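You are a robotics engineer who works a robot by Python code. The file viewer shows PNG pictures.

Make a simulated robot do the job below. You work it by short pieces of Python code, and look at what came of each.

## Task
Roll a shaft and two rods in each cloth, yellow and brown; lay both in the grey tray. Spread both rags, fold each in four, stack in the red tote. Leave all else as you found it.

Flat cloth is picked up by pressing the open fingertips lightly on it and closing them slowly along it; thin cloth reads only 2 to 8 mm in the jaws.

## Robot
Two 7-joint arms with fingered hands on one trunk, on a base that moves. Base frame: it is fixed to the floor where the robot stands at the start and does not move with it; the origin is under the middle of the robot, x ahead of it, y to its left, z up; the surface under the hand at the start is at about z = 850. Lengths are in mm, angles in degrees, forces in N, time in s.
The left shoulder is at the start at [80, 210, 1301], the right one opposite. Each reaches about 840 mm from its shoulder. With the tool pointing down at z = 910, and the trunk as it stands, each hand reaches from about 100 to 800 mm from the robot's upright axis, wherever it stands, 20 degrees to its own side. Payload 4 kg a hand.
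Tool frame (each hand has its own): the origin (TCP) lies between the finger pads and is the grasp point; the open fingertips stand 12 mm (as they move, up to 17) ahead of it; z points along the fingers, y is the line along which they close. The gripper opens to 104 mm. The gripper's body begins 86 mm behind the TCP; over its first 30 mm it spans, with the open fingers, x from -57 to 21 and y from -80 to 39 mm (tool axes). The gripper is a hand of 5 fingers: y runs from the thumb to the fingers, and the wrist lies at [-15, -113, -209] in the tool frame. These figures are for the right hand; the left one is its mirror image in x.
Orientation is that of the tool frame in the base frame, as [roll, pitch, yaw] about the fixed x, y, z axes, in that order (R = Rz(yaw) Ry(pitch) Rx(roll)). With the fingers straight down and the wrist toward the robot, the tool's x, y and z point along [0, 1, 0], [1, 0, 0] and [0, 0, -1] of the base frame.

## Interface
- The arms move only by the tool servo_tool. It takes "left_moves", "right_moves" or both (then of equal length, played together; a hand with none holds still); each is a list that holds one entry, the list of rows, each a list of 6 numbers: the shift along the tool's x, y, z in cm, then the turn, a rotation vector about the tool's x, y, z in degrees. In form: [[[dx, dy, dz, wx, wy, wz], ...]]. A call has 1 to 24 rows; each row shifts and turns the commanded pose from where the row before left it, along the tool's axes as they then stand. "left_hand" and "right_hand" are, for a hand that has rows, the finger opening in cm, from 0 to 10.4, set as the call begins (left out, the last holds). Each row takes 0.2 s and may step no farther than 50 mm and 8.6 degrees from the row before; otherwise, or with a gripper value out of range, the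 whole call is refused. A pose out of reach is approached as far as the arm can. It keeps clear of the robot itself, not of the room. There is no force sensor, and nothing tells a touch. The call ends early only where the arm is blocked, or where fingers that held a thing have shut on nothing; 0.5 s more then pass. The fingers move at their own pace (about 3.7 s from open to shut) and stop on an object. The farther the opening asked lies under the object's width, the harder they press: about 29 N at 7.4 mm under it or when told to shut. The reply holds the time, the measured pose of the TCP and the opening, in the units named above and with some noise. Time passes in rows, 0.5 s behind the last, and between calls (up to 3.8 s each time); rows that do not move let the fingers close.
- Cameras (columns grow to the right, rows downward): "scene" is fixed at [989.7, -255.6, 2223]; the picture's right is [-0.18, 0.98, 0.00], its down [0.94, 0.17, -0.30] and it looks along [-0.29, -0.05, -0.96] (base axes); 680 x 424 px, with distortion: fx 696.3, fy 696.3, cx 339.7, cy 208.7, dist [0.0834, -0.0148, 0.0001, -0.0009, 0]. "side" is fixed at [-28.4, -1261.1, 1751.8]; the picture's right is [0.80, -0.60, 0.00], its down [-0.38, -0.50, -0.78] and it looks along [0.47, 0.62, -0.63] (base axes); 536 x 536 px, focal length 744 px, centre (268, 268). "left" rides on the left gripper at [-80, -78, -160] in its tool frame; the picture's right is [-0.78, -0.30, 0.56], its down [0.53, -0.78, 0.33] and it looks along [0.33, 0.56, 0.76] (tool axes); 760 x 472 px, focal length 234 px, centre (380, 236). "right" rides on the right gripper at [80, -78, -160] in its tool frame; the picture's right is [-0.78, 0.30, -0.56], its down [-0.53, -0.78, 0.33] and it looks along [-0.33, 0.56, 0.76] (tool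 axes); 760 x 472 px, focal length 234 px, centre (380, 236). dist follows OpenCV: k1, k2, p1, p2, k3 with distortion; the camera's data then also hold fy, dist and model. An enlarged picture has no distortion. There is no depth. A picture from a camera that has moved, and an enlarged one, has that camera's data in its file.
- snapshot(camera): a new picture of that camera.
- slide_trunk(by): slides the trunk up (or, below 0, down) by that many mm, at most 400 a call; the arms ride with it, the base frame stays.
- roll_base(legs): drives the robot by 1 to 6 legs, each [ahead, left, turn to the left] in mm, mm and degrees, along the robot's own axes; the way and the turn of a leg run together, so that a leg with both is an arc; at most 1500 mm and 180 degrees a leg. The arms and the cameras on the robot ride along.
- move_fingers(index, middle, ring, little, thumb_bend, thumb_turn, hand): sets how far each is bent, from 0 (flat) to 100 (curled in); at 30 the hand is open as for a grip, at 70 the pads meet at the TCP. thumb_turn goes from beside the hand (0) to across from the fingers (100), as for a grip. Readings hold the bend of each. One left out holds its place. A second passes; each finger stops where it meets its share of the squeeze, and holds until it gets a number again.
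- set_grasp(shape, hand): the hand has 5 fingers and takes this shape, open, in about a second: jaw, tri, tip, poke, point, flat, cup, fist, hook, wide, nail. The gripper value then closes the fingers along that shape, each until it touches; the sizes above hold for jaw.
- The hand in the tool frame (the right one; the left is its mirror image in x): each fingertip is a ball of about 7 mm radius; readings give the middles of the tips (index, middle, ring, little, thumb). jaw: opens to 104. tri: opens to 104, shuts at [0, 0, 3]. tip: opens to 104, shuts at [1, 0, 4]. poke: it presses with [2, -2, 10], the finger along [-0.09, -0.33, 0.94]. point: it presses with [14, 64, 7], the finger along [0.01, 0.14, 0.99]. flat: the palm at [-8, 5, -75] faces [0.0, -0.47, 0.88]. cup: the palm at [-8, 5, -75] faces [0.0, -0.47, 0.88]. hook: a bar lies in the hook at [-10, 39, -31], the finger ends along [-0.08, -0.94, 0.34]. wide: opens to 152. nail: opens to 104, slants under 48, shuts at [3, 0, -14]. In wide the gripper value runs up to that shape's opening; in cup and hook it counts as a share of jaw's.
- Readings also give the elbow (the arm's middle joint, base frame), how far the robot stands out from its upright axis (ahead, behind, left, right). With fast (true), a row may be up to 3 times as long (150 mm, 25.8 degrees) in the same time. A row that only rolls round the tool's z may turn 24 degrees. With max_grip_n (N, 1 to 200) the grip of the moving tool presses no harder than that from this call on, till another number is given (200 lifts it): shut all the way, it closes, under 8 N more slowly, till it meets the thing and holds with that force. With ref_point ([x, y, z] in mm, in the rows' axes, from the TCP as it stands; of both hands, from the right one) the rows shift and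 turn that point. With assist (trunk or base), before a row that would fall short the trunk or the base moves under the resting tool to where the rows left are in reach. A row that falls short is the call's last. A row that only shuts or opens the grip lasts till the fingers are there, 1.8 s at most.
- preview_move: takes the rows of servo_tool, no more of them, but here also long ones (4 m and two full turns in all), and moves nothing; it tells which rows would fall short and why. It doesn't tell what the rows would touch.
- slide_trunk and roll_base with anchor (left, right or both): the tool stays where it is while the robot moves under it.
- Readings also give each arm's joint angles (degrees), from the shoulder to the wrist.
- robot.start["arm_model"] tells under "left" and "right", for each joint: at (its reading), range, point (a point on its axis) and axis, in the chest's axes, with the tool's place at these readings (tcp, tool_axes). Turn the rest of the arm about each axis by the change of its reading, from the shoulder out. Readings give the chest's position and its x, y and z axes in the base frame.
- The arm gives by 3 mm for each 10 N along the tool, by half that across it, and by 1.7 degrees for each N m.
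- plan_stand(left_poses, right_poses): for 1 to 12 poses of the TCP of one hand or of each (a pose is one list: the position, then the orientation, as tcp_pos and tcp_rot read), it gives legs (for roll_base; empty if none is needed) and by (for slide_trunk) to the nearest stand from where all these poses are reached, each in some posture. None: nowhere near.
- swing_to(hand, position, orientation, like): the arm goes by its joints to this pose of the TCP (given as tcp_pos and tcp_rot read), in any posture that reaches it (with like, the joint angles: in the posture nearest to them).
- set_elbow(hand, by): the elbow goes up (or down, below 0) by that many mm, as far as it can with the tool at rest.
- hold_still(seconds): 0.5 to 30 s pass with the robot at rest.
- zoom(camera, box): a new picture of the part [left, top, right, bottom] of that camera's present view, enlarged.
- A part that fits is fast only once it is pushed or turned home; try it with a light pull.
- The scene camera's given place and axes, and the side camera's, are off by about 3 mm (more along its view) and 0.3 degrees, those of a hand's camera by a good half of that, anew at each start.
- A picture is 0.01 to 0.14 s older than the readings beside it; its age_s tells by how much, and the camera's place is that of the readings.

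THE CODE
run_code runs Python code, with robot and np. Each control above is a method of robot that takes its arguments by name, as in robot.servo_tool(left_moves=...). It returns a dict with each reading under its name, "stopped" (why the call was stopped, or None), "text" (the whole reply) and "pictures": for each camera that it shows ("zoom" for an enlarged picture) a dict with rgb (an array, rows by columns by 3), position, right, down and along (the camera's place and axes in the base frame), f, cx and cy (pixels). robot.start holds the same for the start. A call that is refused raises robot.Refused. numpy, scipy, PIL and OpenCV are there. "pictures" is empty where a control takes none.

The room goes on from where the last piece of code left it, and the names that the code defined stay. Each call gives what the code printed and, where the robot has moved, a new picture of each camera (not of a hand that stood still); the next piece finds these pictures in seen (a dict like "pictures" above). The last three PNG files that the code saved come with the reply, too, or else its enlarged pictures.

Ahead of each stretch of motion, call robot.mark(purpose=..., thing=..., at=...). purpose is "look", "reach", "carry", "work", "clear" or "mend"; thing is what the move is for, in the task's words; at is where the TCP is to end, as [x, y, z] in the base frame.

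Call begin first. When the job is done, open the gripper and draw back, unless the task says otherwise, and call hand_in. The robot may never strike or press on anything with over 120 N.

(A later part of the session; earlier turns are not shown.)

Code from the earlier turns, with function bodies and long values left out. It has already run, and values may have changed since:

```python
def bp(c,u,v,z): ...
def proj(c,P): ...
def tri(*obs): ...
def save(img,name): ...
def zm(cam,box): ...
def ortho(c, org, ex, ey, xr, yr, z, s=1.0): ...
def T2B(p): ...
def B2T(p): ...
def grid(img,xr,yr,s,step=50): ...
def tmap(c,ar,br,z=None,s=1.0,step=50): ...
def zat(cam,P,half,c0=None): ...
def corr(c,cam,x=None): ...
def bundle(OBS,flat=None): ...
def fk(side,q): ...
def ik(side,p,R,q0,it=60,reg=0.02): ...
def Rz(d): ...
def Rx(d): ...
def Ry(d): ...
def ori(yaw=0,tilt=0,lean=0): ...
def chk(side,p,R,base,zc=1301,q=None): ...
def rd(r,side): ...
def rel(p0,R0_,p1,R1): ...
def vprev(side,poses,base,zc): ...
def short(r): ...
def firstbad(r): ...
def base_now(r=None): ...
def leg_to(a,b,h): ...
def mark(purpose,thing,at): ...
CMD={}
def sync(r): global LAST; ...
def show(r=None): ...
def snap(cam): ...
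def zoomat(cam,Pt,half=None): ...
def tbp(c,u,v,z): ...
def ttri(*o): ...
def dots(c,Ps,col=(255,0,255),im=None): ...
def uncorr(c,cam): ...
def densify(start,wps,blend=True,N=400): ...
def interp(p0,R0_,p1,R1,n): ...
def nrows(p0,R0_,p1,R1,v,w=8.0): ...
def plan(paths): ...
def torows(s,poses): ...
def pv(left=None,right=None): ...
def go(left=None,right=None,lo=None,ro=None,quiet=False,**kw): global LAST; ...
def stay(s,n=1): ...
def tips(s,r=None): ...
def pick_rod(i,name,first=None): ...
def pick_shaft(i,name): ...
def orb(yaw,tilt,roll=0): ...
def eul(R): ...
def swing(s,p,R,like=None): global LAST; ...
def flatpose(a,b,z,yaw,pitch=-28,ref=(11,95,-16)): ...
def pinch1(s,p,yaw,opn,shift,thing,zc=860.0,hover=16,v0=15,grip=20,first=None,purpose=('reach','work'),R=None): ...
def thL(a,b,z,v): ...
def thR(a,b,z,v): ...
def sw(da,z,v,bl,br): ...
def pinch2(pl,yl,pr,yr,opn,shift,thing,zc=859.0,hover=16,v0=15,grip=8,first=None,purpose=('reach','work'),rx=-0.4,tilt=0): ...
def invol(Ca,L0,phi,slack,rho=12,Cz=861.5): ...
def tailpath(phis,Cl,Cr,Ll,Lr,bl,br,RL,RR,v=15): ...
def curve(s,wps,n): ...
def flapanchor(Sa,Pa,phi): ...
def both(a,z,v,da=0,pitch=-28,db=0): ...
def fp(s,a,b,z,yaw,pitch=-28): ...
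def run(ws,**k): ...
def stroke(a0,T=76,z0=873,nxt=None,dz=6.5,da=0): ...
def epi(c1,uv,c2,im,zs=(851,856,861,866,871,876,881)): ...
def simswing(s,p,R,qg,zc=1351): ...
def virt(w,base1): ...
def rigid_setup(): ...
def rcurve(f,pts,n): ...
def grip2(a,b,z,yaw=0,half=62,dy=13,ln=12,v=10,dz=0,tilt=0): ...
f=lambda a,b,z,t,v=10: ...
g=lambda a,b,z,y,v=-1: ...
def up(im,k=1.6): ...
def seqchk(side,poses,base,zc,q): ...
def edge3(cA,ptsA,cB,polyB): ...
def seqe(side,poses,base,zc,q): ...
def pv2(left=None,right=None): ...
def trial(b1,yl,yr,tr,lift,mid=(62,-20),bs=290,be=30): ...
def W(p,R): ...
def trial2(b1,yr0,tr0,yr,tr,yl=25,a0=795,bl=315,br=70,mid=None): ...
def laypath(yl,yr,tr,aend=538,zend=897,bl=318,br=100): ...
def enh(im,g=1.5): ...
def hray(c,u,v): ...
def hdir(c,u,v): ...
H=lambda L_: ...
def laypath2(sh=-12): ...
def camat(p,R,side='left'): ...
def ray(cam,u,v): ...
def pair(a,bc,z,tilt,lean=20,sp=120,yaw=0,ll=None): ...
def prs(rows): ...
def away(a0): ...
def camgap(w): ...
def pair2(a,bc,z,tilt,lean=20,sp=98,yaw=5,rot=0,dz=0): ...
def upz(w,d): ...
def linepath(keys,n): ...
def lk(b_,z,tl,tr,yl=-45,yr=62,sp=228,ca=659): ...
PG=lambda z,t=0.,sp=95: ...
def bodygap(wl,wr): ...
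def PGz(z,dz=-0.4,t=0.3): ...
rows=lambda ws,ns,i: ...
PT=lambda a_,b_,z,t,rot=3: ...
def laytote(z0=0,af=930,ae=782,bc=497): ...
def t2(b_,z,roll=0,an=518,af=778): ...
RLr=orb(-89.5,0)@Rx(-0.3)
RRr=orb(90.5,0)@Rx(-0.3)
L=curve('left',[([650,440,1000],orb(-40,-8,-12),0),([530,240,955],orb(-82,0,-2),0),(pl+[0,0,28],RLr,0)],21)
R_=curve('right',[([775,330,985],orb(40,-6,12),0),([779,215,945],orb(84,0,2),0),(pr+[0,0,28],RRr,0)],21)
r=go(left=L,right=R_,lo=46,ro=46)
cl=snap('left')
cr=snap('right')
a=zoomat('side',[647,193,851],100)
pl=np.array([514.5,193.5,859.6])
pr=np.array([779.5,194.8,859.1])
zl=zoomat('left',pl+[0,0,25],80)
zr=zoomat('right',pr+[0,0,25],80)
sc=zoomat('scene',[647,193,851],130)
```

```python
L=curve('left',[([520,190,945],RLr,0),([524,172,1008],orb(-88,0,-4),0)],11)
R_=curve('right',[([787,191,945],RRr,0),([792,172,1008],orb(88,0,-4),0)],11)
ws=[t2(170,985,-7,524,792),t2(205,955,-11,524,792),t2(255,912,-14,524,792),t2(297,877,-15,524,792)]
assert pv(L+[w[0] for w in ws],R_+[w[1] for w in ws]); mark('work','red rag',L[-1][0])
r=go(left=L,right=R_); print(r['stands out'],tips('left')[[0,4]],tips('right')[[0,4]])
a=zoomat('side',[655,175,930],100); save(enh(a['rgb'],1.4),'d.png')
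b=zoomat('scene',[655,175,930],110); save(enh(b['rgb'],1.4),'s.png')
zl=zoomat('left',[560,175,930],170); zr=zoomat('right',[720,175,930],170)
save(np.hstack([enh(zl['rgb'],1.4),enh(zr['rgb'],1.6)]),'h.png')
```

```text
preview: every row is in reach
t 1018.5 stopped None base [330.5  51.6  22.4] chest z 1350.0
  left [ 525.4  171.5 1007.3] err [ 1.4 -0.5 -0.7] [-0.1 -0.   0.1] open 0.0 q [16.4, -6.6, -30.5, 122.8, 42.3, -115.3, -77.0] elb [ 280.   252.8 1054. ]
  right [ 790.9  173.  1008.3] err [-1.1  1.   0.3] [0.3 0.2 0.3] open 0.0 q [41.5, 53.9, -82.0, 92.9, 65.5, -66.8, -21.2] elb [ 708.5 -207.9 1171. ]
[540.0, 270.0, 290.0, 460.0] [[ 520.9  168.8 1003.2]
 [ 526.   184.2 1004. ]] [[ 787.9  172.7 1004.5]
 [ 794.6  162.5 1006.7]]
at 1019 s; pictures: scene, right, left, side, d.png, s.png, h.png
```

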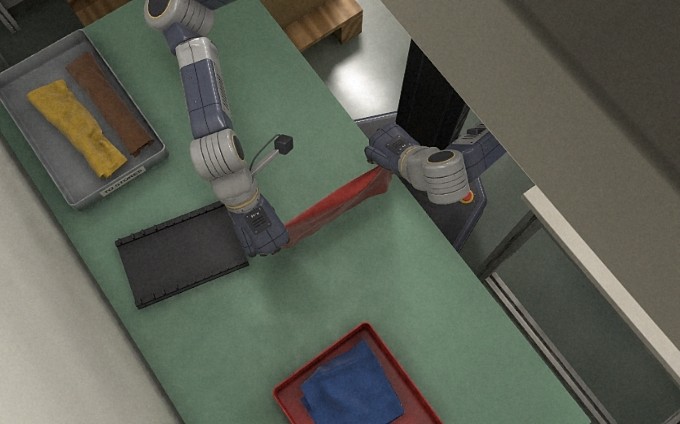

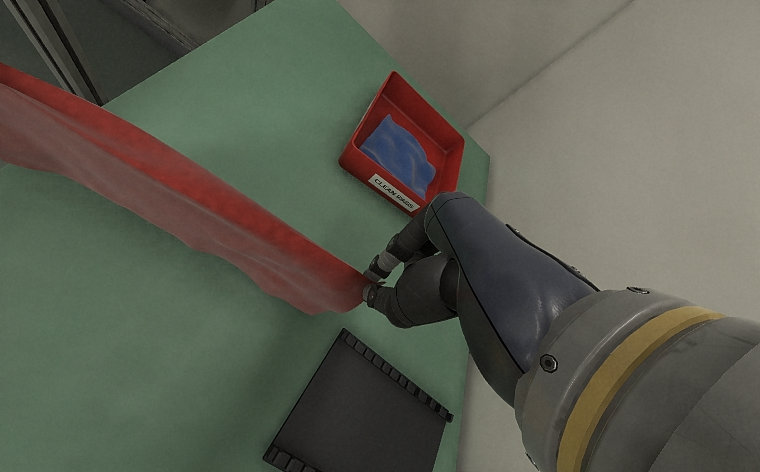

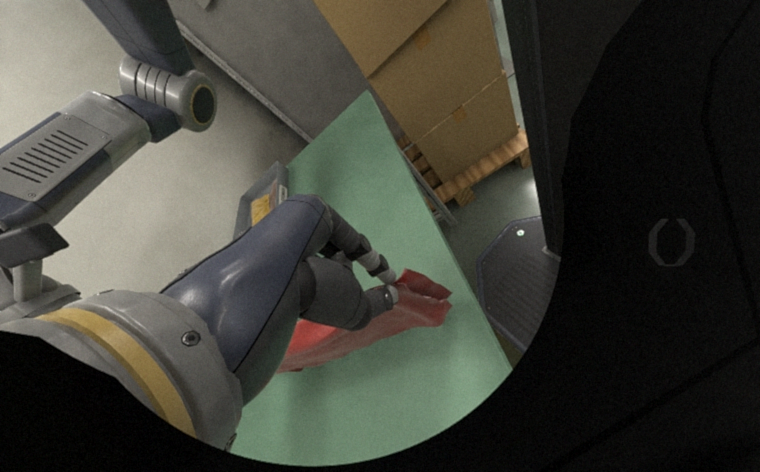

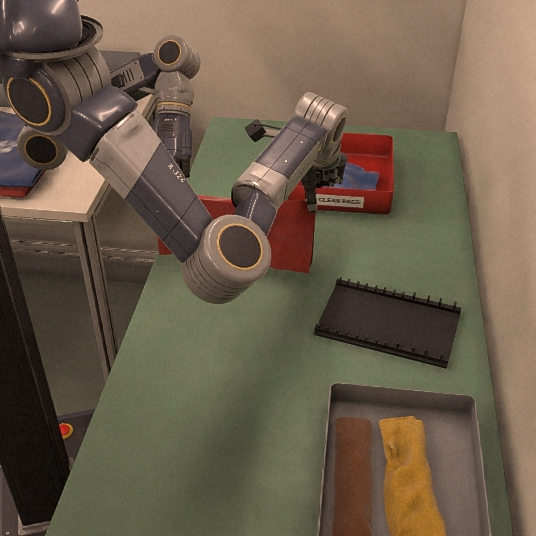

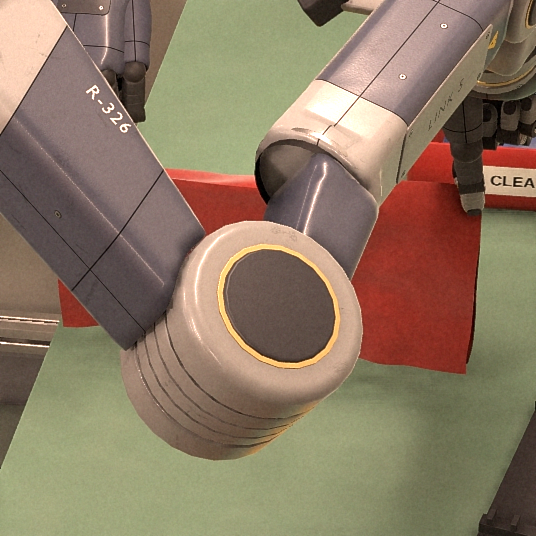

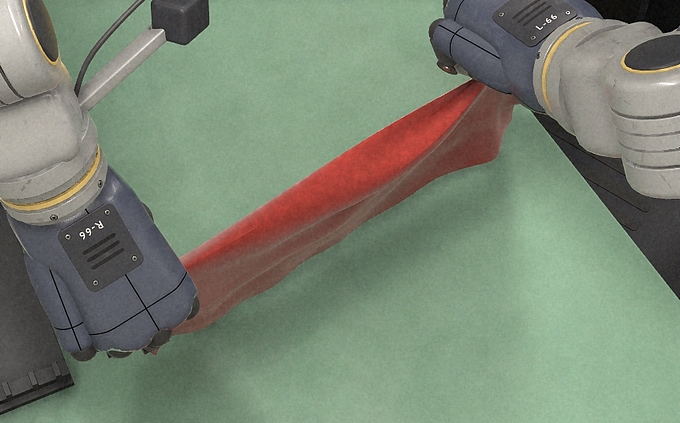

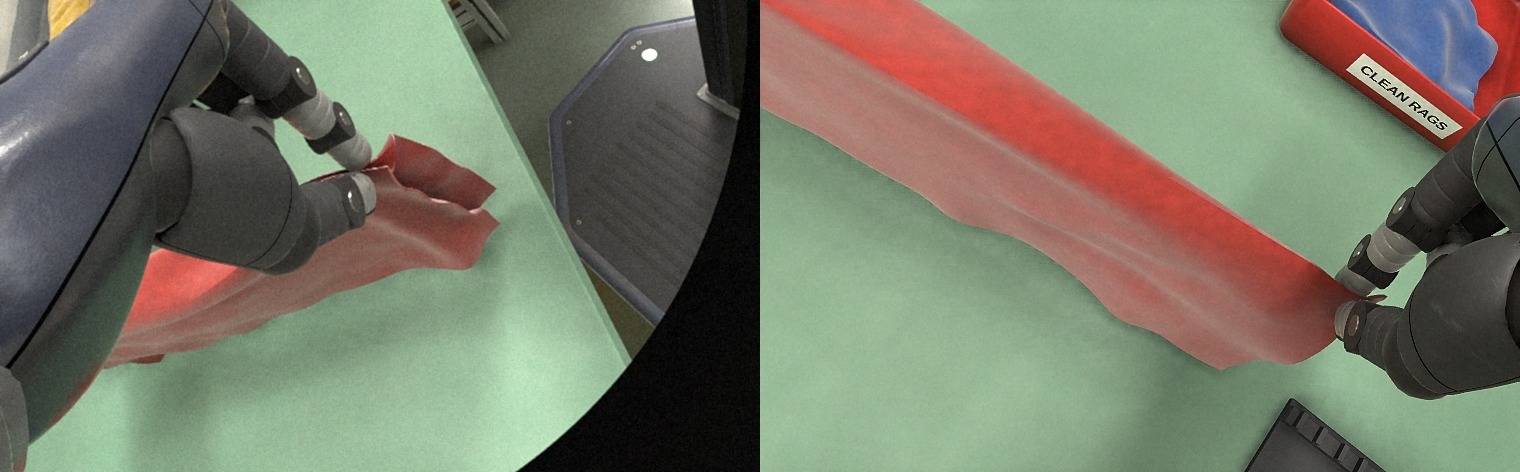

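```python
print('far',ttri((a,465,373),(zr,462,369)),'near',ttri((a,62,325),(zl,496,189)),'near +b',ttri((b,497,159),(zl,472,267)))
def t3(b_,z,rl,rr): return (W([524,b_,z],orb(-88,0,rl)),W([792,b_,z],orb(88,0,rr)))
ws=[t3(168,990,-7,-7),t3(203,962,-11,-11),t3(255,915,-14,-14),t3(300,877,-15,-15)]
L=curve('left',[w[0] for w in ws],17); R_=curve('right',[w[1] for w in ws],17)
print([tuple(w[0][1:].round().astype(int).tolist()) for w in L]); pv(L,R_)
```

```text
far (array([795.8, 146.4, 873.6]), array([1.3, 1.3])) near (array([508.7, 159.6, 877.1]), array([1.4, 1.4])) near +b (array([539.3, 191.8, 876.4]), array([0.2, 0.2]))
[(171, 1002), (170, 995), (174, 987), (182, 979), (191, 972), (201, 963), (211, 954), (222, 945), (233, 935), (243, 926), (254, 916), (264, 908), (273, 900), (282, 892), (289, 886), (295, 881), (300, 877)]
preview: every row is in reach
at 1023 s; pictures: scene, side
```

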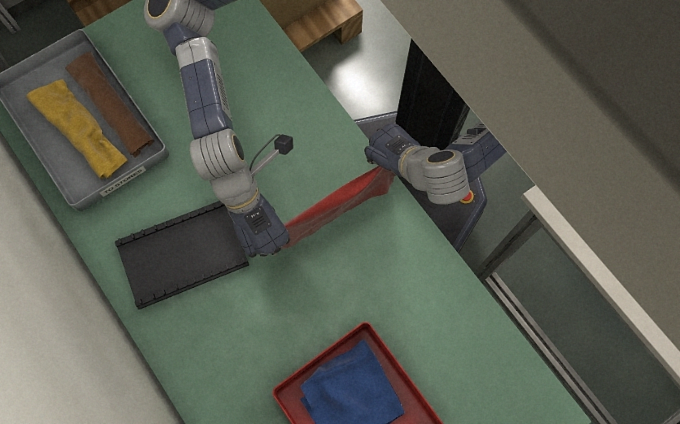

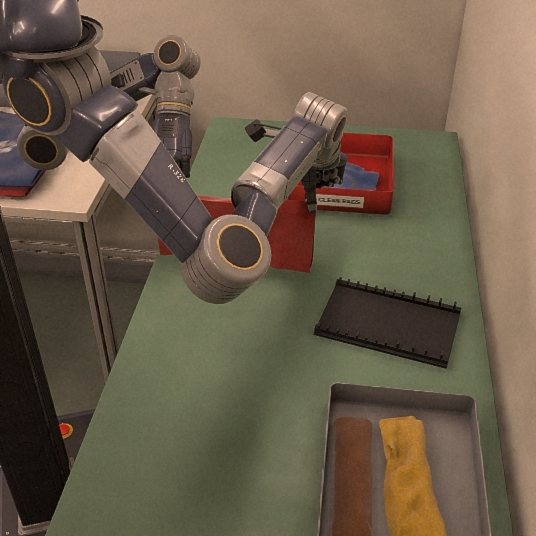

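```python
ws=[t3(148,994,-7,-7),t3(195,962,-11,-11),t3(255,914,-14,-14),t3(302,877,-15,-15)]
L=curve('left',[w[0] for w in ws],18); R_=curve('right',[w[1] for w in ws],18)
assert pv(L,R_); mark('work','red rag',L[-1][0])
r=go(left=L,right=R_); print(r['stands out'],tips('left')[[0,4]],tips('right')[[0,4]])
a=zoomat('side',[655,240,860],100); sc=zoomat('scene',[655,240,860],110)
save(np.hstack([enh(tmap(c_,(480,830),(130,360),853,2.4,20),1.4) for c_ in (sc,a)]),'m.png')
zl=zoomat('left',[560,260,860],170); zr=zoomat('right',[740,260,860],170)
save(np.hstack([enh(zl['rgb'],1.4),enh(zr['rgb'],1.6)]),'h.png')
```

```text
preview: every row is in reach
t 1032.1 stopped None base [330.5  51.6  22.4] chest z 1349.9
  left [524.6 301.9 876.1] err [ 0.6 -0.1 -0.9] [0.2 0.1 0.1] open 0.0 q [-69.3, -4.4, 84.3, 86.5, 48.7, -114.7, -116.8] elb [ 294.6  280.9 1051. ]
  right [791.3 302.5 876.7] err [-0.7  0.5 -0.3] [-0.2 -0.1  0.1] open 0.0 q [0.1, 55.4, -78.4, 47.8, 63.6, -54.1, -20.2] elb [ 720.8  -36.9 1177. ]
[600.0, 270.0, 360.0, 300.0] [[520.1 298.5 872.6]
 [525.2 313.7 870.5]] [[788.7 302.7 873.4]
 [795.  291.9 877.2]]
at 1032 s; pictures: scene, right, left, side, m.png, h.png
```

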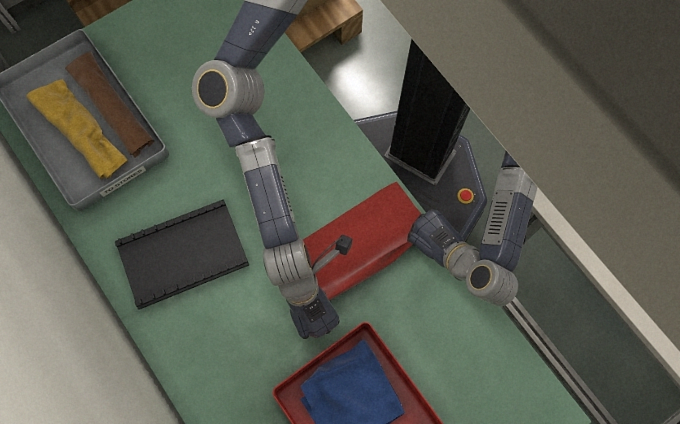

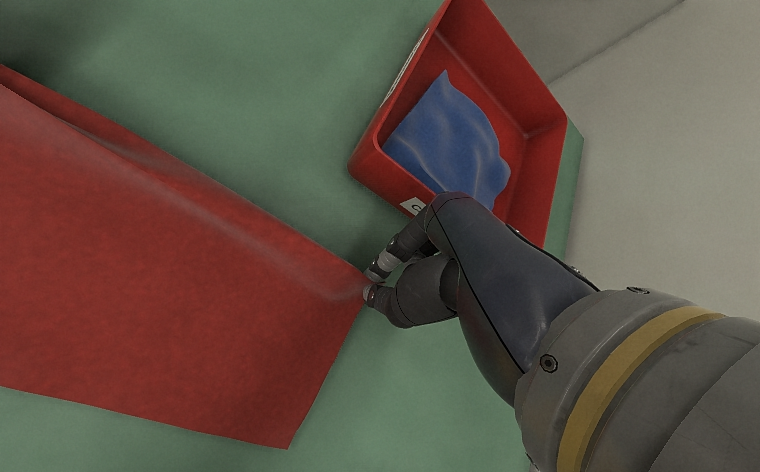

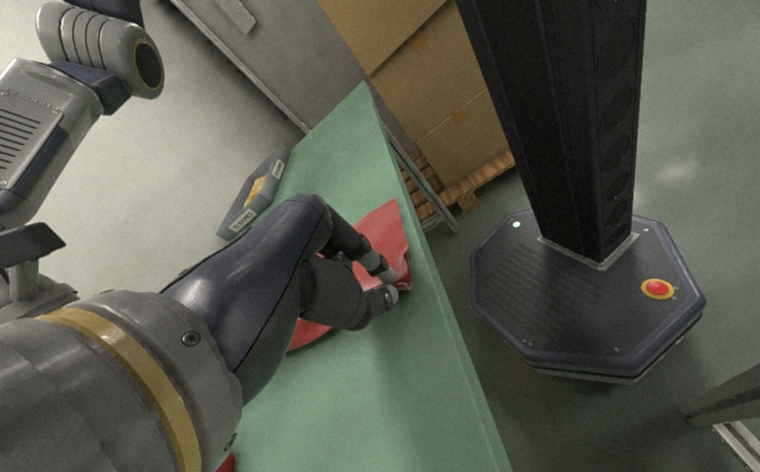

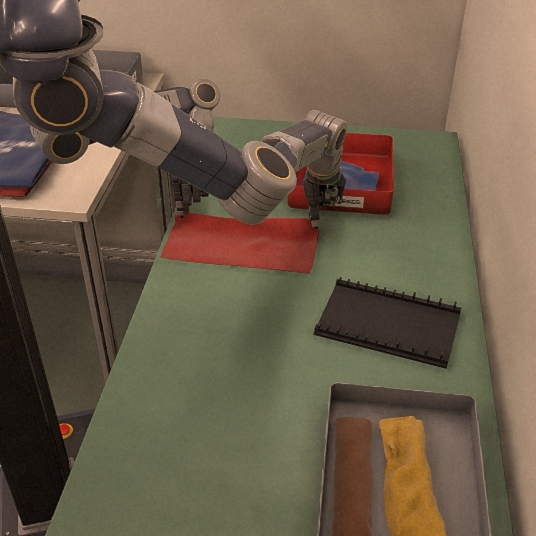

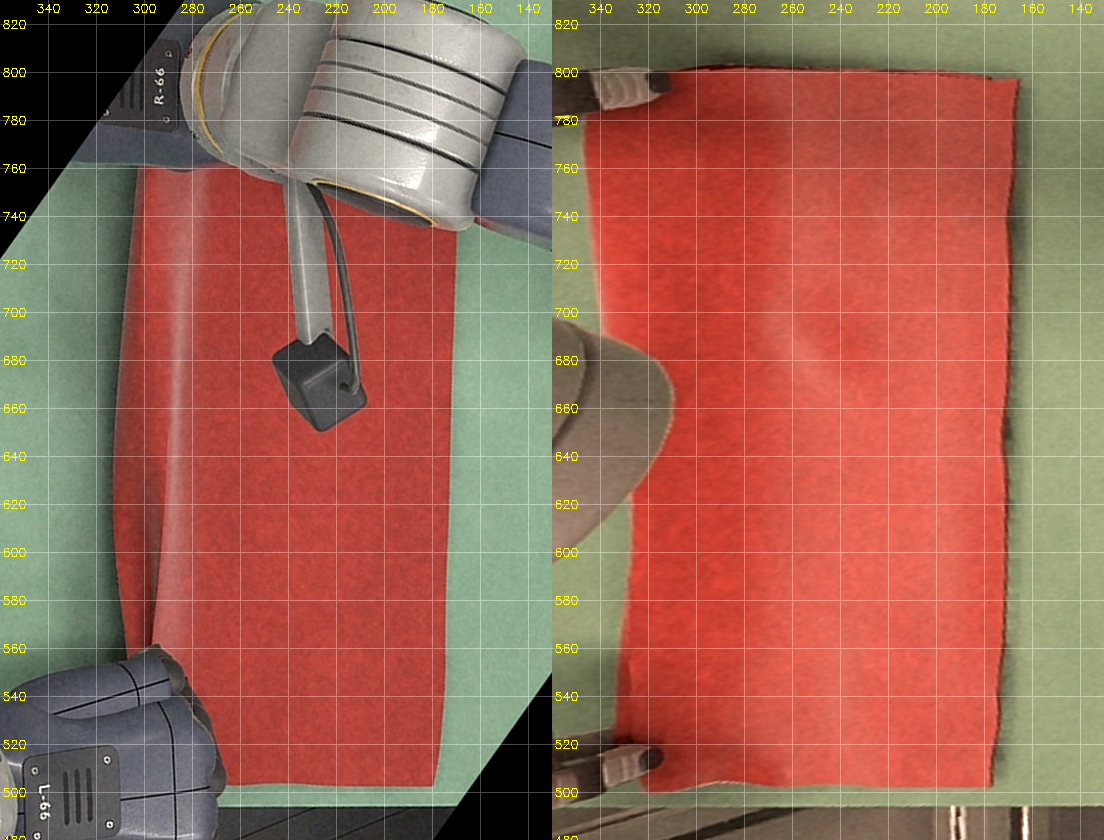

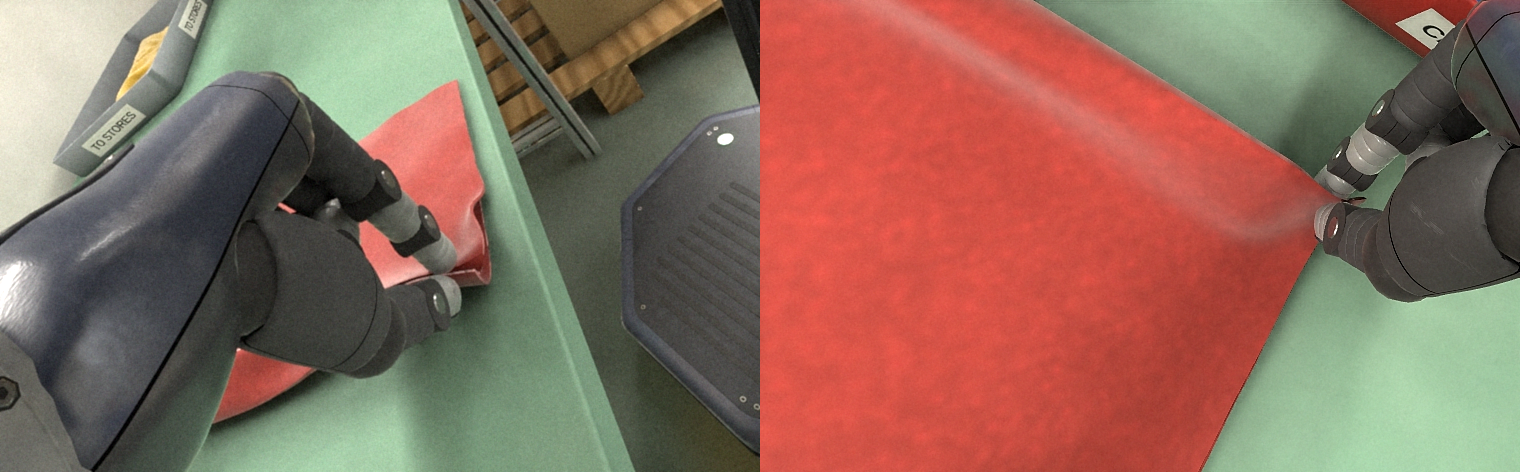

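```python
pL,_=CMD['left']; pR,_=CMD['right']
L=[(pL+[0,4,-2],orb(-88,0,-12),-2),(pL+[0,11,0],orb(-88,0,-9),-3),(pL+[0,13,18],orb(-86,0,-8),-2)]
R_=[(pR+[0,4,-2],orb(88,0,-11),-2),(pR+[0,9,0],orb(88,0,-5),-3),(pR+[0,9,18],orb(86,0,-2),-2)]
PGr=lambda z,t=0.,dz=0: pair2(651,249.5,z,t,lean=20.5,sp=99,rot=-1.5,dz=dz)
w=PGr(892)
C0=dict(CMD); CMD['left']=L[-1][:2]; CMD['right']=R_[-1][:2]
L2=curve('left',[([560,350,940],orb(-55,0,-16),0),(w[0][0]+[-5,18,30],w[0][1],0),w[0]],17)
R2=curve('right',[([750,240,950],orb(52,0,12),0),(w[1][0]+[8,-15,30],w[1][1],0),w[1]],17)
CMD.update(C0)
print([round(bodygap(l,r_)) for l,r_ in zip(L2,R2)])
ok=pv(L+L2,R_+R2)
if ok:
    mark('clear','red rag',L[-1][0]); go(left=L,right=R_,lo=36,ro=34,quiet=True)
    mark('reach','red rag',L2[-1][0]); r=go(left=L2,right=R2,lo=46,ro=52); print(r['stands out'],tips('left')[[0,4]],tips('right')[[0,4]])
    a=zoomat('side',[655,240,860],100); save(enh(a['rgb'],1.4),'d.png')
    cl=snap('left'); cr=snap('right'); sc=zoomat('scene',[655,240,860],110)
    save(np.hstack([enh(tmap(c_,(490,820),(150,350),854,2.2,20),1.4) for c_ in (sc,cl,cr)]),'m.png')
```

```text
[209, 208, 204, 197, 192, 188, 182, 168, 154, 142, 134, 130, 127, 110, 96, 84, 75]
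preview: every row is in reach
t 1038.6 stopped None base [330.5  51.6  22.4] chest z 1349.9
  left [652.4 297.5 890.7] err [ 0.1 -1.5 -1.3] [-0.2 -0.1 -0.1] open 44.7 q [-59.9, -12.9, 55.3, 97.1, 45.6, -62.2, -26.0] elb [ 254.   311.1 1060. ]
  right [648.2 201.  892.1] err [-1.5  1.   0.1] [ 0.2 -0.1 -0.2] open 51.0 q [60.4, 19.5, -132.6, 101.1, -27.6, -73.7, 106.5] elb [ 566.6 -192.5 1072. ]
[450.0, 270.0, 320.0, 380.0] [[682.4 292.2 888.6]
 [621.1 299.2 886.6]] [[681.7 204.1 889.9]
 [614.7 199.8 888.4]]
at 1039 s; pictures: scene, right, left, side, d.png, m.png
```

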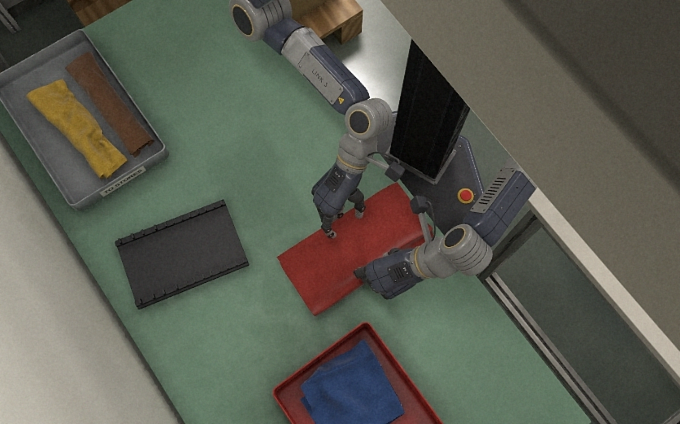

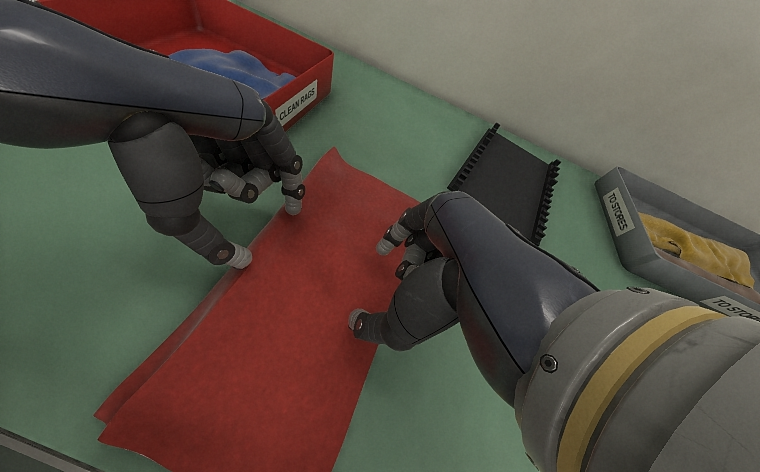

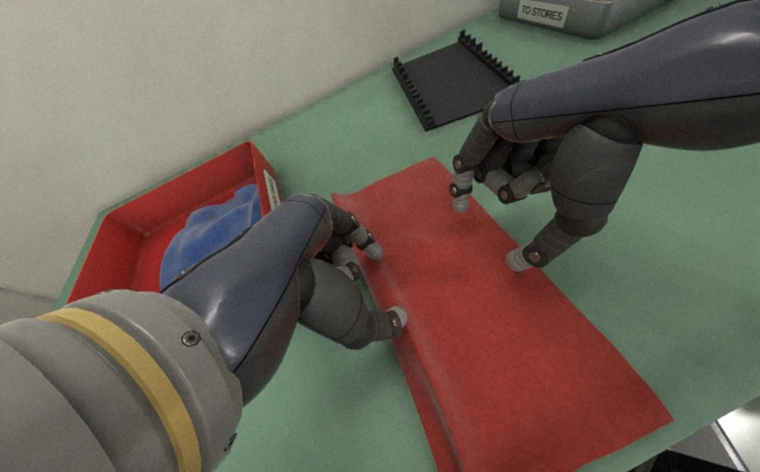

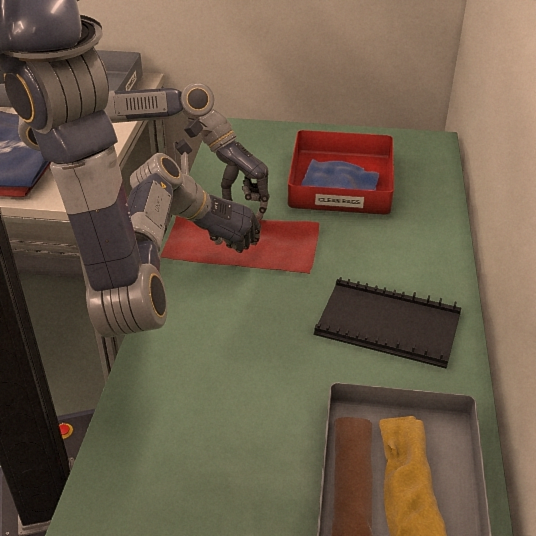

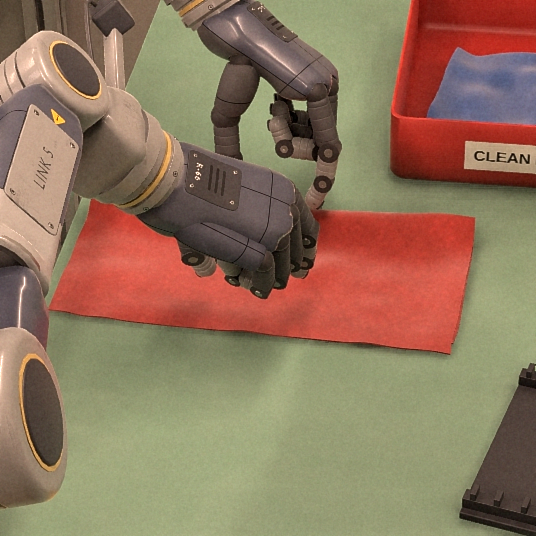

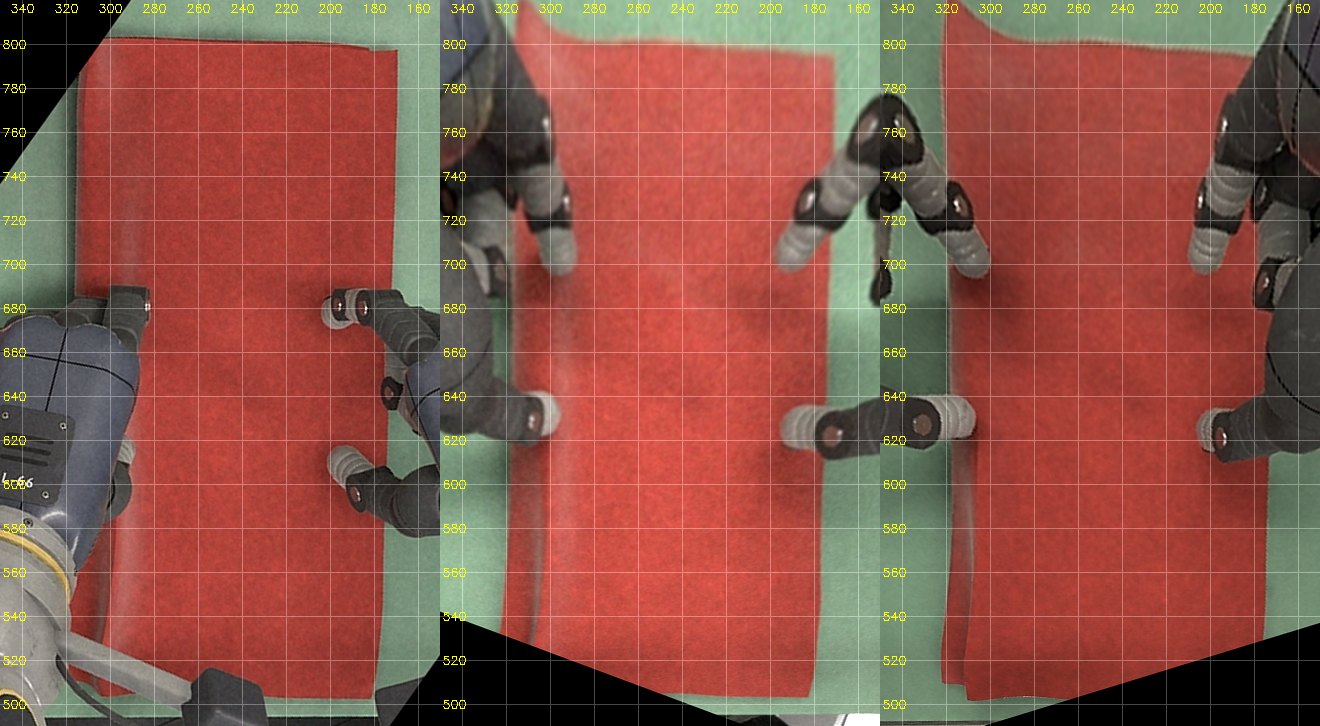

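```python
def PGz(z,dz=-1.7,t=0.0): return pair2(654,253,z,t,lean=21,sp=98,rot=-1.5,dz=dz)
w0,w1,w2=PGz(874),PGz(866),PGz(860.6)
L=rows([w0,w1,w2],[2,1,2],0); R_=rows([w0,w1,w2],[2,1,2],1)
ws=[pair2(660,260,1000,-8,lean=21,sp=97),pair2(720,330,1095,-22,lean=21,sp=97),PT(878,492,1105,-28),PT(930,490,1015,-30),PT(782,490,900,-6)]
assert pv(L+[w[0] for w in ws],R_+[w[1] for w in ws])
go(left=L,right=R_); print(tips('left')[[0,4]],tips('right')[[0,4]])
w3=PGz(860.9); mark('work','red rag',w3[0][0])
go(left=rows([w3,w3],[14,2],0),right=rows([w3,w3],[14,2],1),lo=0,ro=0,max_grip_n=6)
print(tips('left')[[0,4]],tips('right')[[0,4]])
zl=zoomat('left',[652,250,865],130); zr=zoomat('right',[652,250,865],130)
save(np.vstack([enh(zl['rgb'],1.3),enh(zr['rgb'],1.6)]),'h.png')
a=zoomat('side',[652,210,860],65); save(enh(a['rgb'],1.4),'d.png')
sc=zoomat('scene',[655,240,860],110); save(enh(tmap(sc,(490,820),(150,350),854,2.2,20),1.4),'m.png')
```

```text
preview: every row is in reach
t 1040.0 stopped None base [330.5  51.6  22.4] chest z 1350.2
  left [655.9 300.9 863.2] err [ 0.7 -1.1  2.6] [-0.1  0.3 -0.2] open 45.0 q [-59.7, -10.5, 56.8, 90.6, 46.5, -60.4, -31.2] elb [ 264.5  303.2 1057. ]
  right [651.4 204.  863.4] err [-1.3 -0.   4.5] [ 0.1  0.4 -0. ] open 51.0 q [59.8, 19.0, -132.0, 95.1, -28.2, -68.4, 109.3] elb [ 565.9 -190.4 1071. ]
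[[685.9 295.6 860.9]
 [624.6 302.6 859.3]] [[684.9 207.2 860.9]
 [618.4 203.2 859.8]]
t 1045.5 stopped None base [330.5  51.6  22.4] chest z 1350.0
  left [655.9 300.4 863. ] err [ 0.6 -1.5  2.1] [-0.2  0.1 -0.2] open 0.0 q [-59.6, -10.7, 56.5, 90.6, 46.8, -60.1, -31.3] elb [ 263.1  303.2 1057. ]
  right [651.  205.4 863.1] err [-1.7  1.4  3.9] [ 0.3  0.1 -0. ] open 0.0 q [59.7, 18.8, -132.1, 94.9, -28.8, -68.4, 109.7] elb [ 565.2 -189.6 1070. ]
[[658.9 296.8 859.5]
 [643.2 298.9 861.1]] [[650.5 209.8 861.8]
 [635.2 208.  861. ]]
at 1046 s; pictures: scene, right, left, side, h.png, d.png, m.png
```

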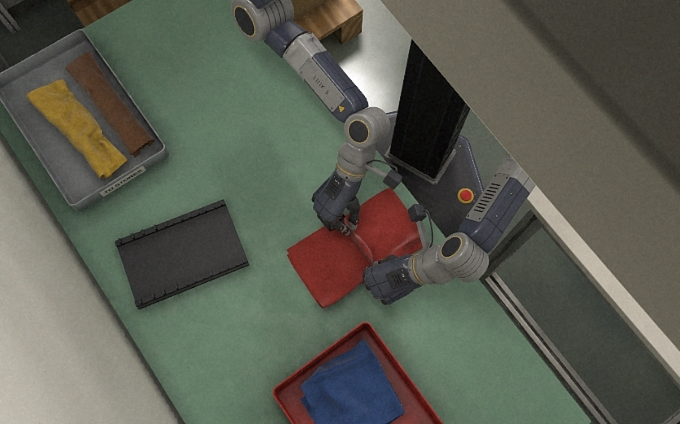

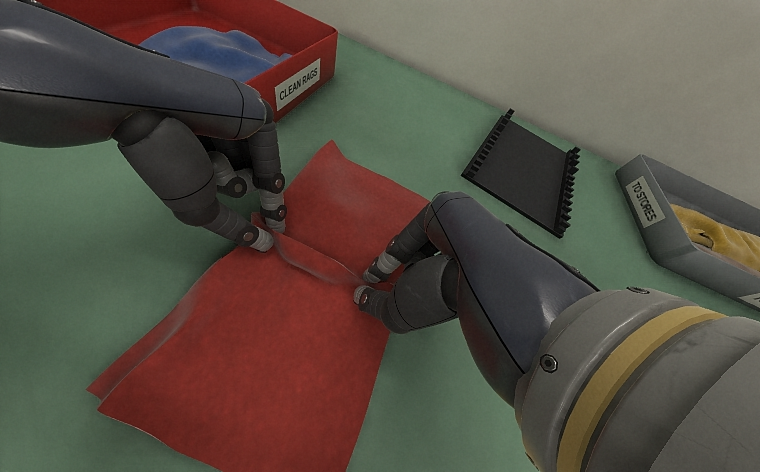

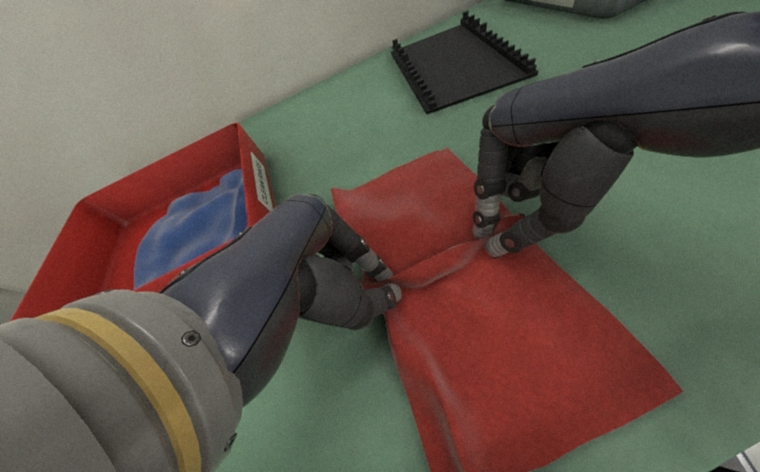

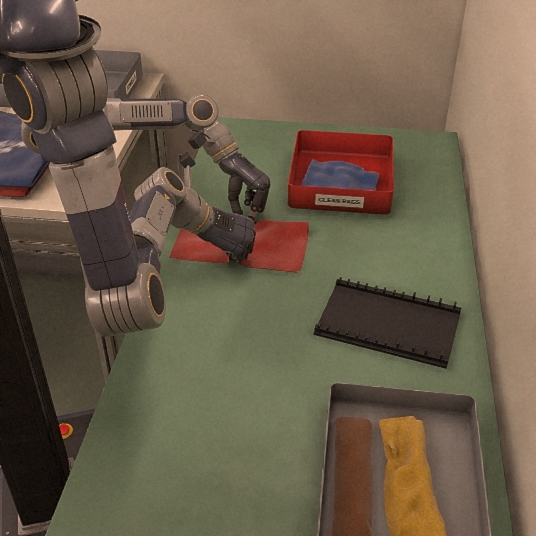

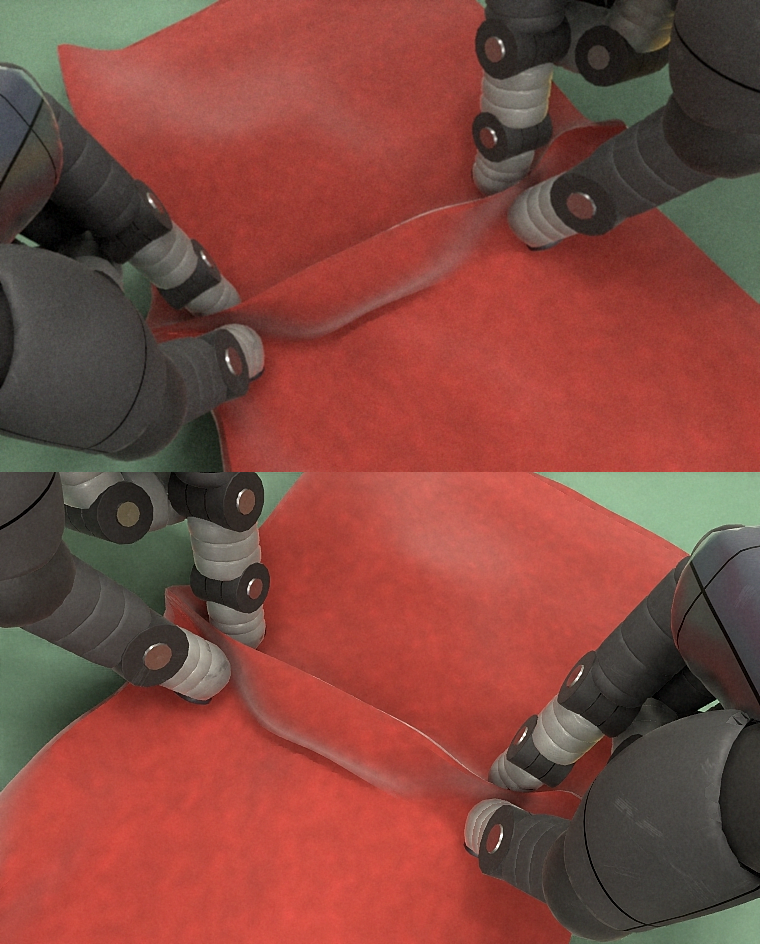

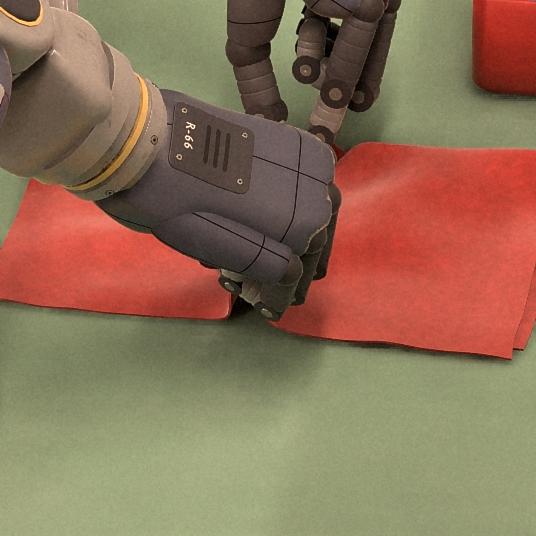

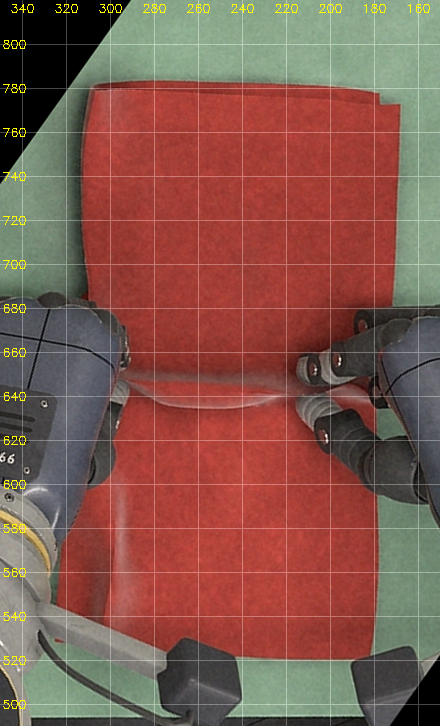

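```python
w4=PGz(868,dz=-1); w5=pair2(653,253,908,-1,lean=21,sp=100,rot=-1)
go(left=rows([w3,w4,w5],[2,2,5],0),right=rows([w3,w4,w5],[2,2,5],1),lo=0,ro=0,max_grip_n=11)
print(tips('left')[[0,4]],tips('right')[[0,4]])
zl=zoomat('left',[650,240,885],140); zr=zoomat('right',[650,250,885],160)
save(np.vstack([enh(zl['rgb'],1.3),enh(zr['rgb'],1.6)]),'h.png')
a=zoomat('side',[645,190,880],52); save(up(enh(a['rgb'],1.6),1.4),'d.png')
sc=zoomat('scene',[655,240,860],110); save(enh(tmap(sc,(490,820),(150,350),854,2.2,20),1.4),'m.png')
```

```text
t 1047.8 stopped None base [330.5  51.6  22.4] chest z 1349.9
  left [654.  301.5 906.3] err [ 0.2 -1.5 -1.7] [-0.4  0.2 -0.1] open 0.0 q [-58.2, -11.9, 56.2, 99.2, 45.8, -65.1, -26.0] elb [ 257.4  306.1 1059. ]
  right [650.8 203.4 907.8] err [-1.3  0.4 -0.2] [ 0.1 -0.2 -0.1] open 0.9 q [59.1, 19.7, -131.0, 103.4, -27.7, -75.2, 104.9] elb [ 569.4 -191.1 1072. ]
[[656.2 297.1 904.3]
 [641.  299.1 903.6]] [[652.3 207.  905.6]
 [637.1 207.1 905.9]]
at 1048 s; pictures: scene, right, left, side, h.png, d.png, m.png
```

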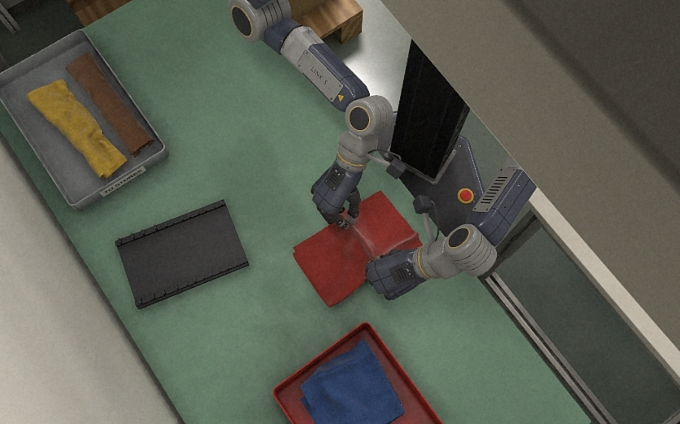

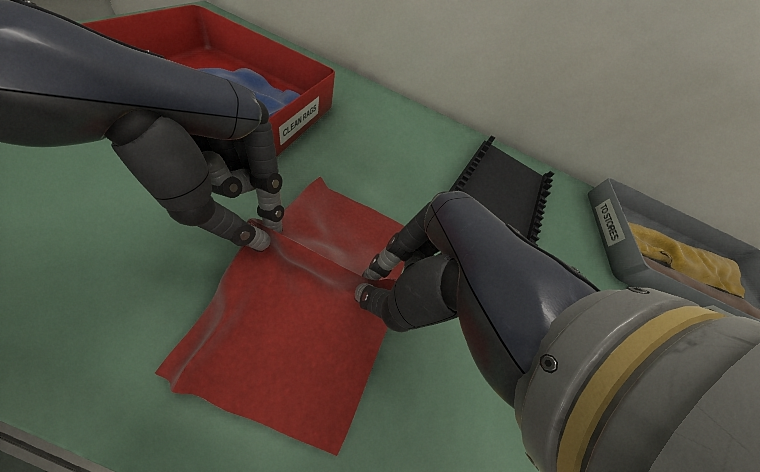

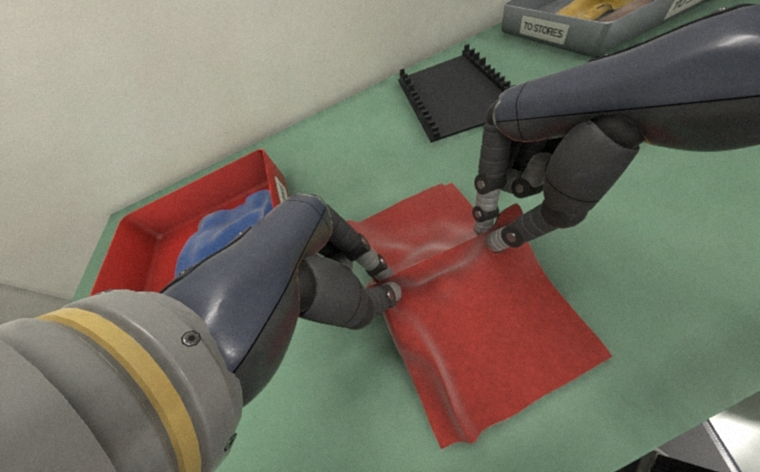

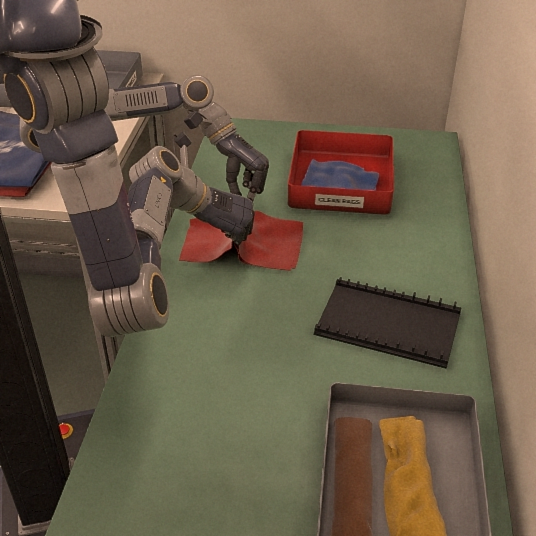

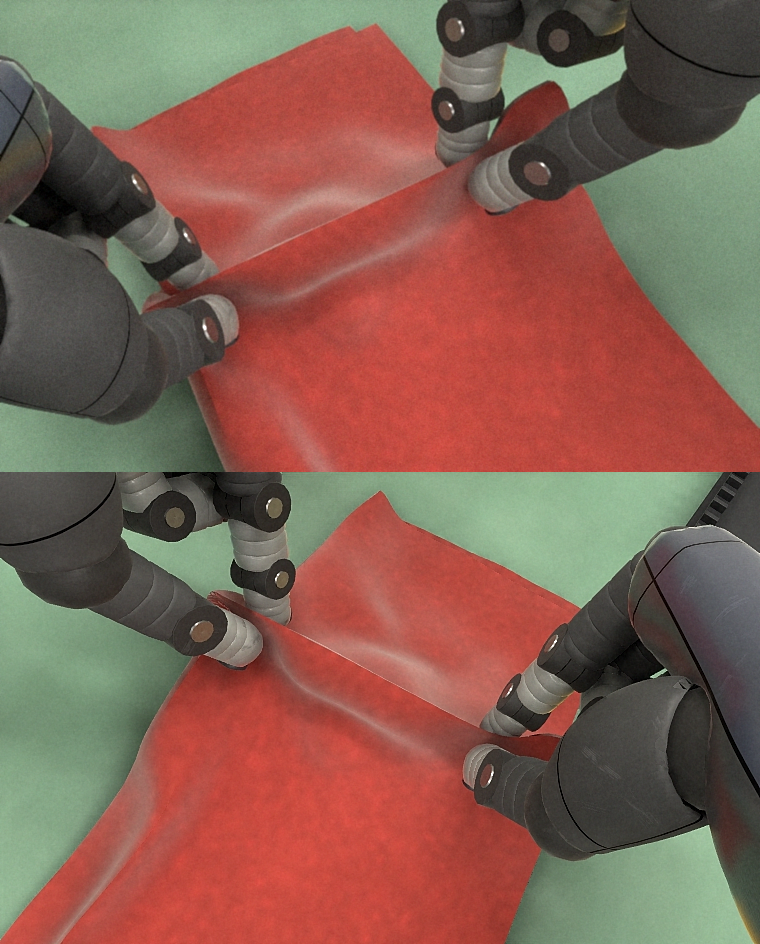

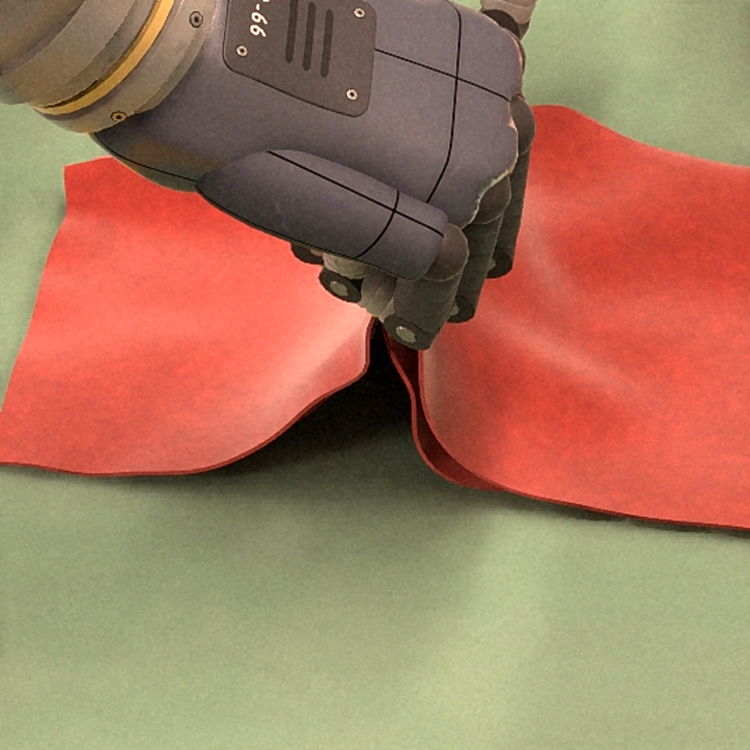

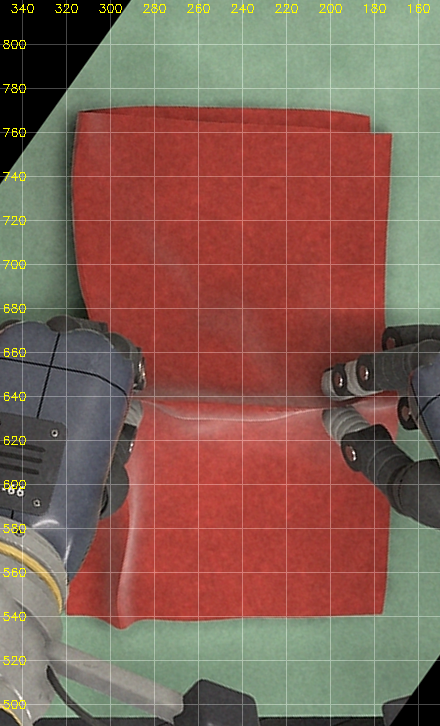

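```python
PT=lambda a_,b_,z,t,rot=3,sp=100.5: pair2(a_,b_,z,t,lean=21,sp=sp,rot=rot)
ws=[PT(655,255,1010,-7,0),PT(700,295,1095,-19,2)]
L=curve('left',[w[0] for w in ws],14); R_=curve('right',[w[1] for w in ws],14)
assert pv(L,R_); mark('carry','red rag',L[-1][0])
r=go(left=L,right=R_); print(tips('left')[[0,4]],tips('right')[[0,4]])
zl=zoomat('left',[695,290,1025],140); zr=zoomat('right',[695,290,1025],140)
save(np.vstack([enh(zl['rgb'],1.3),enh(zr['rgb'],1.6)]),'h.png')
a=zoomat('side',[695,290,1015],70); save(up(enh(a['rgb'],1.5),1.4),'d.png')
sc=zoomat('scene',[695,290,1015],75); save(up(enh(sc['rgb'],1.4),1.3),'m.png')
```

```text
preview: every row is in reach
t 1051.1 stopped None base [330.5  51.6  22.4] chest z 1350.7
  left [ 698.8  344.8 1093.2] err [ 0.6 -0.4 -1.8] [ 0.   0.  -0.3] open 0.0 q [-44.1, 16.6, 68.1, 116.4, 39.8, -94.4, -35.5] elb [ 392.9  230.  1061. ]
  right [ 700.9  244.9 1095.1] err [-0.8  0.1  0.1] [ 0.  -0.1 -0.2] open 0.9 q [65.3, -15.5, -114.6, 116.6, -52.2, -71.7, 55.1] elb [ 421.8  -75.2 1060. ]
[[ 701.7  340.6 1092. ]
 [ 687.5  341.8 1086.6]] [[ 703.8  249.7 1093.6]
 [ 688.2  247.9 1089. ]]
at 1052 s; pictures: scene, right, left, side, h.png, d.png, m.png
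```

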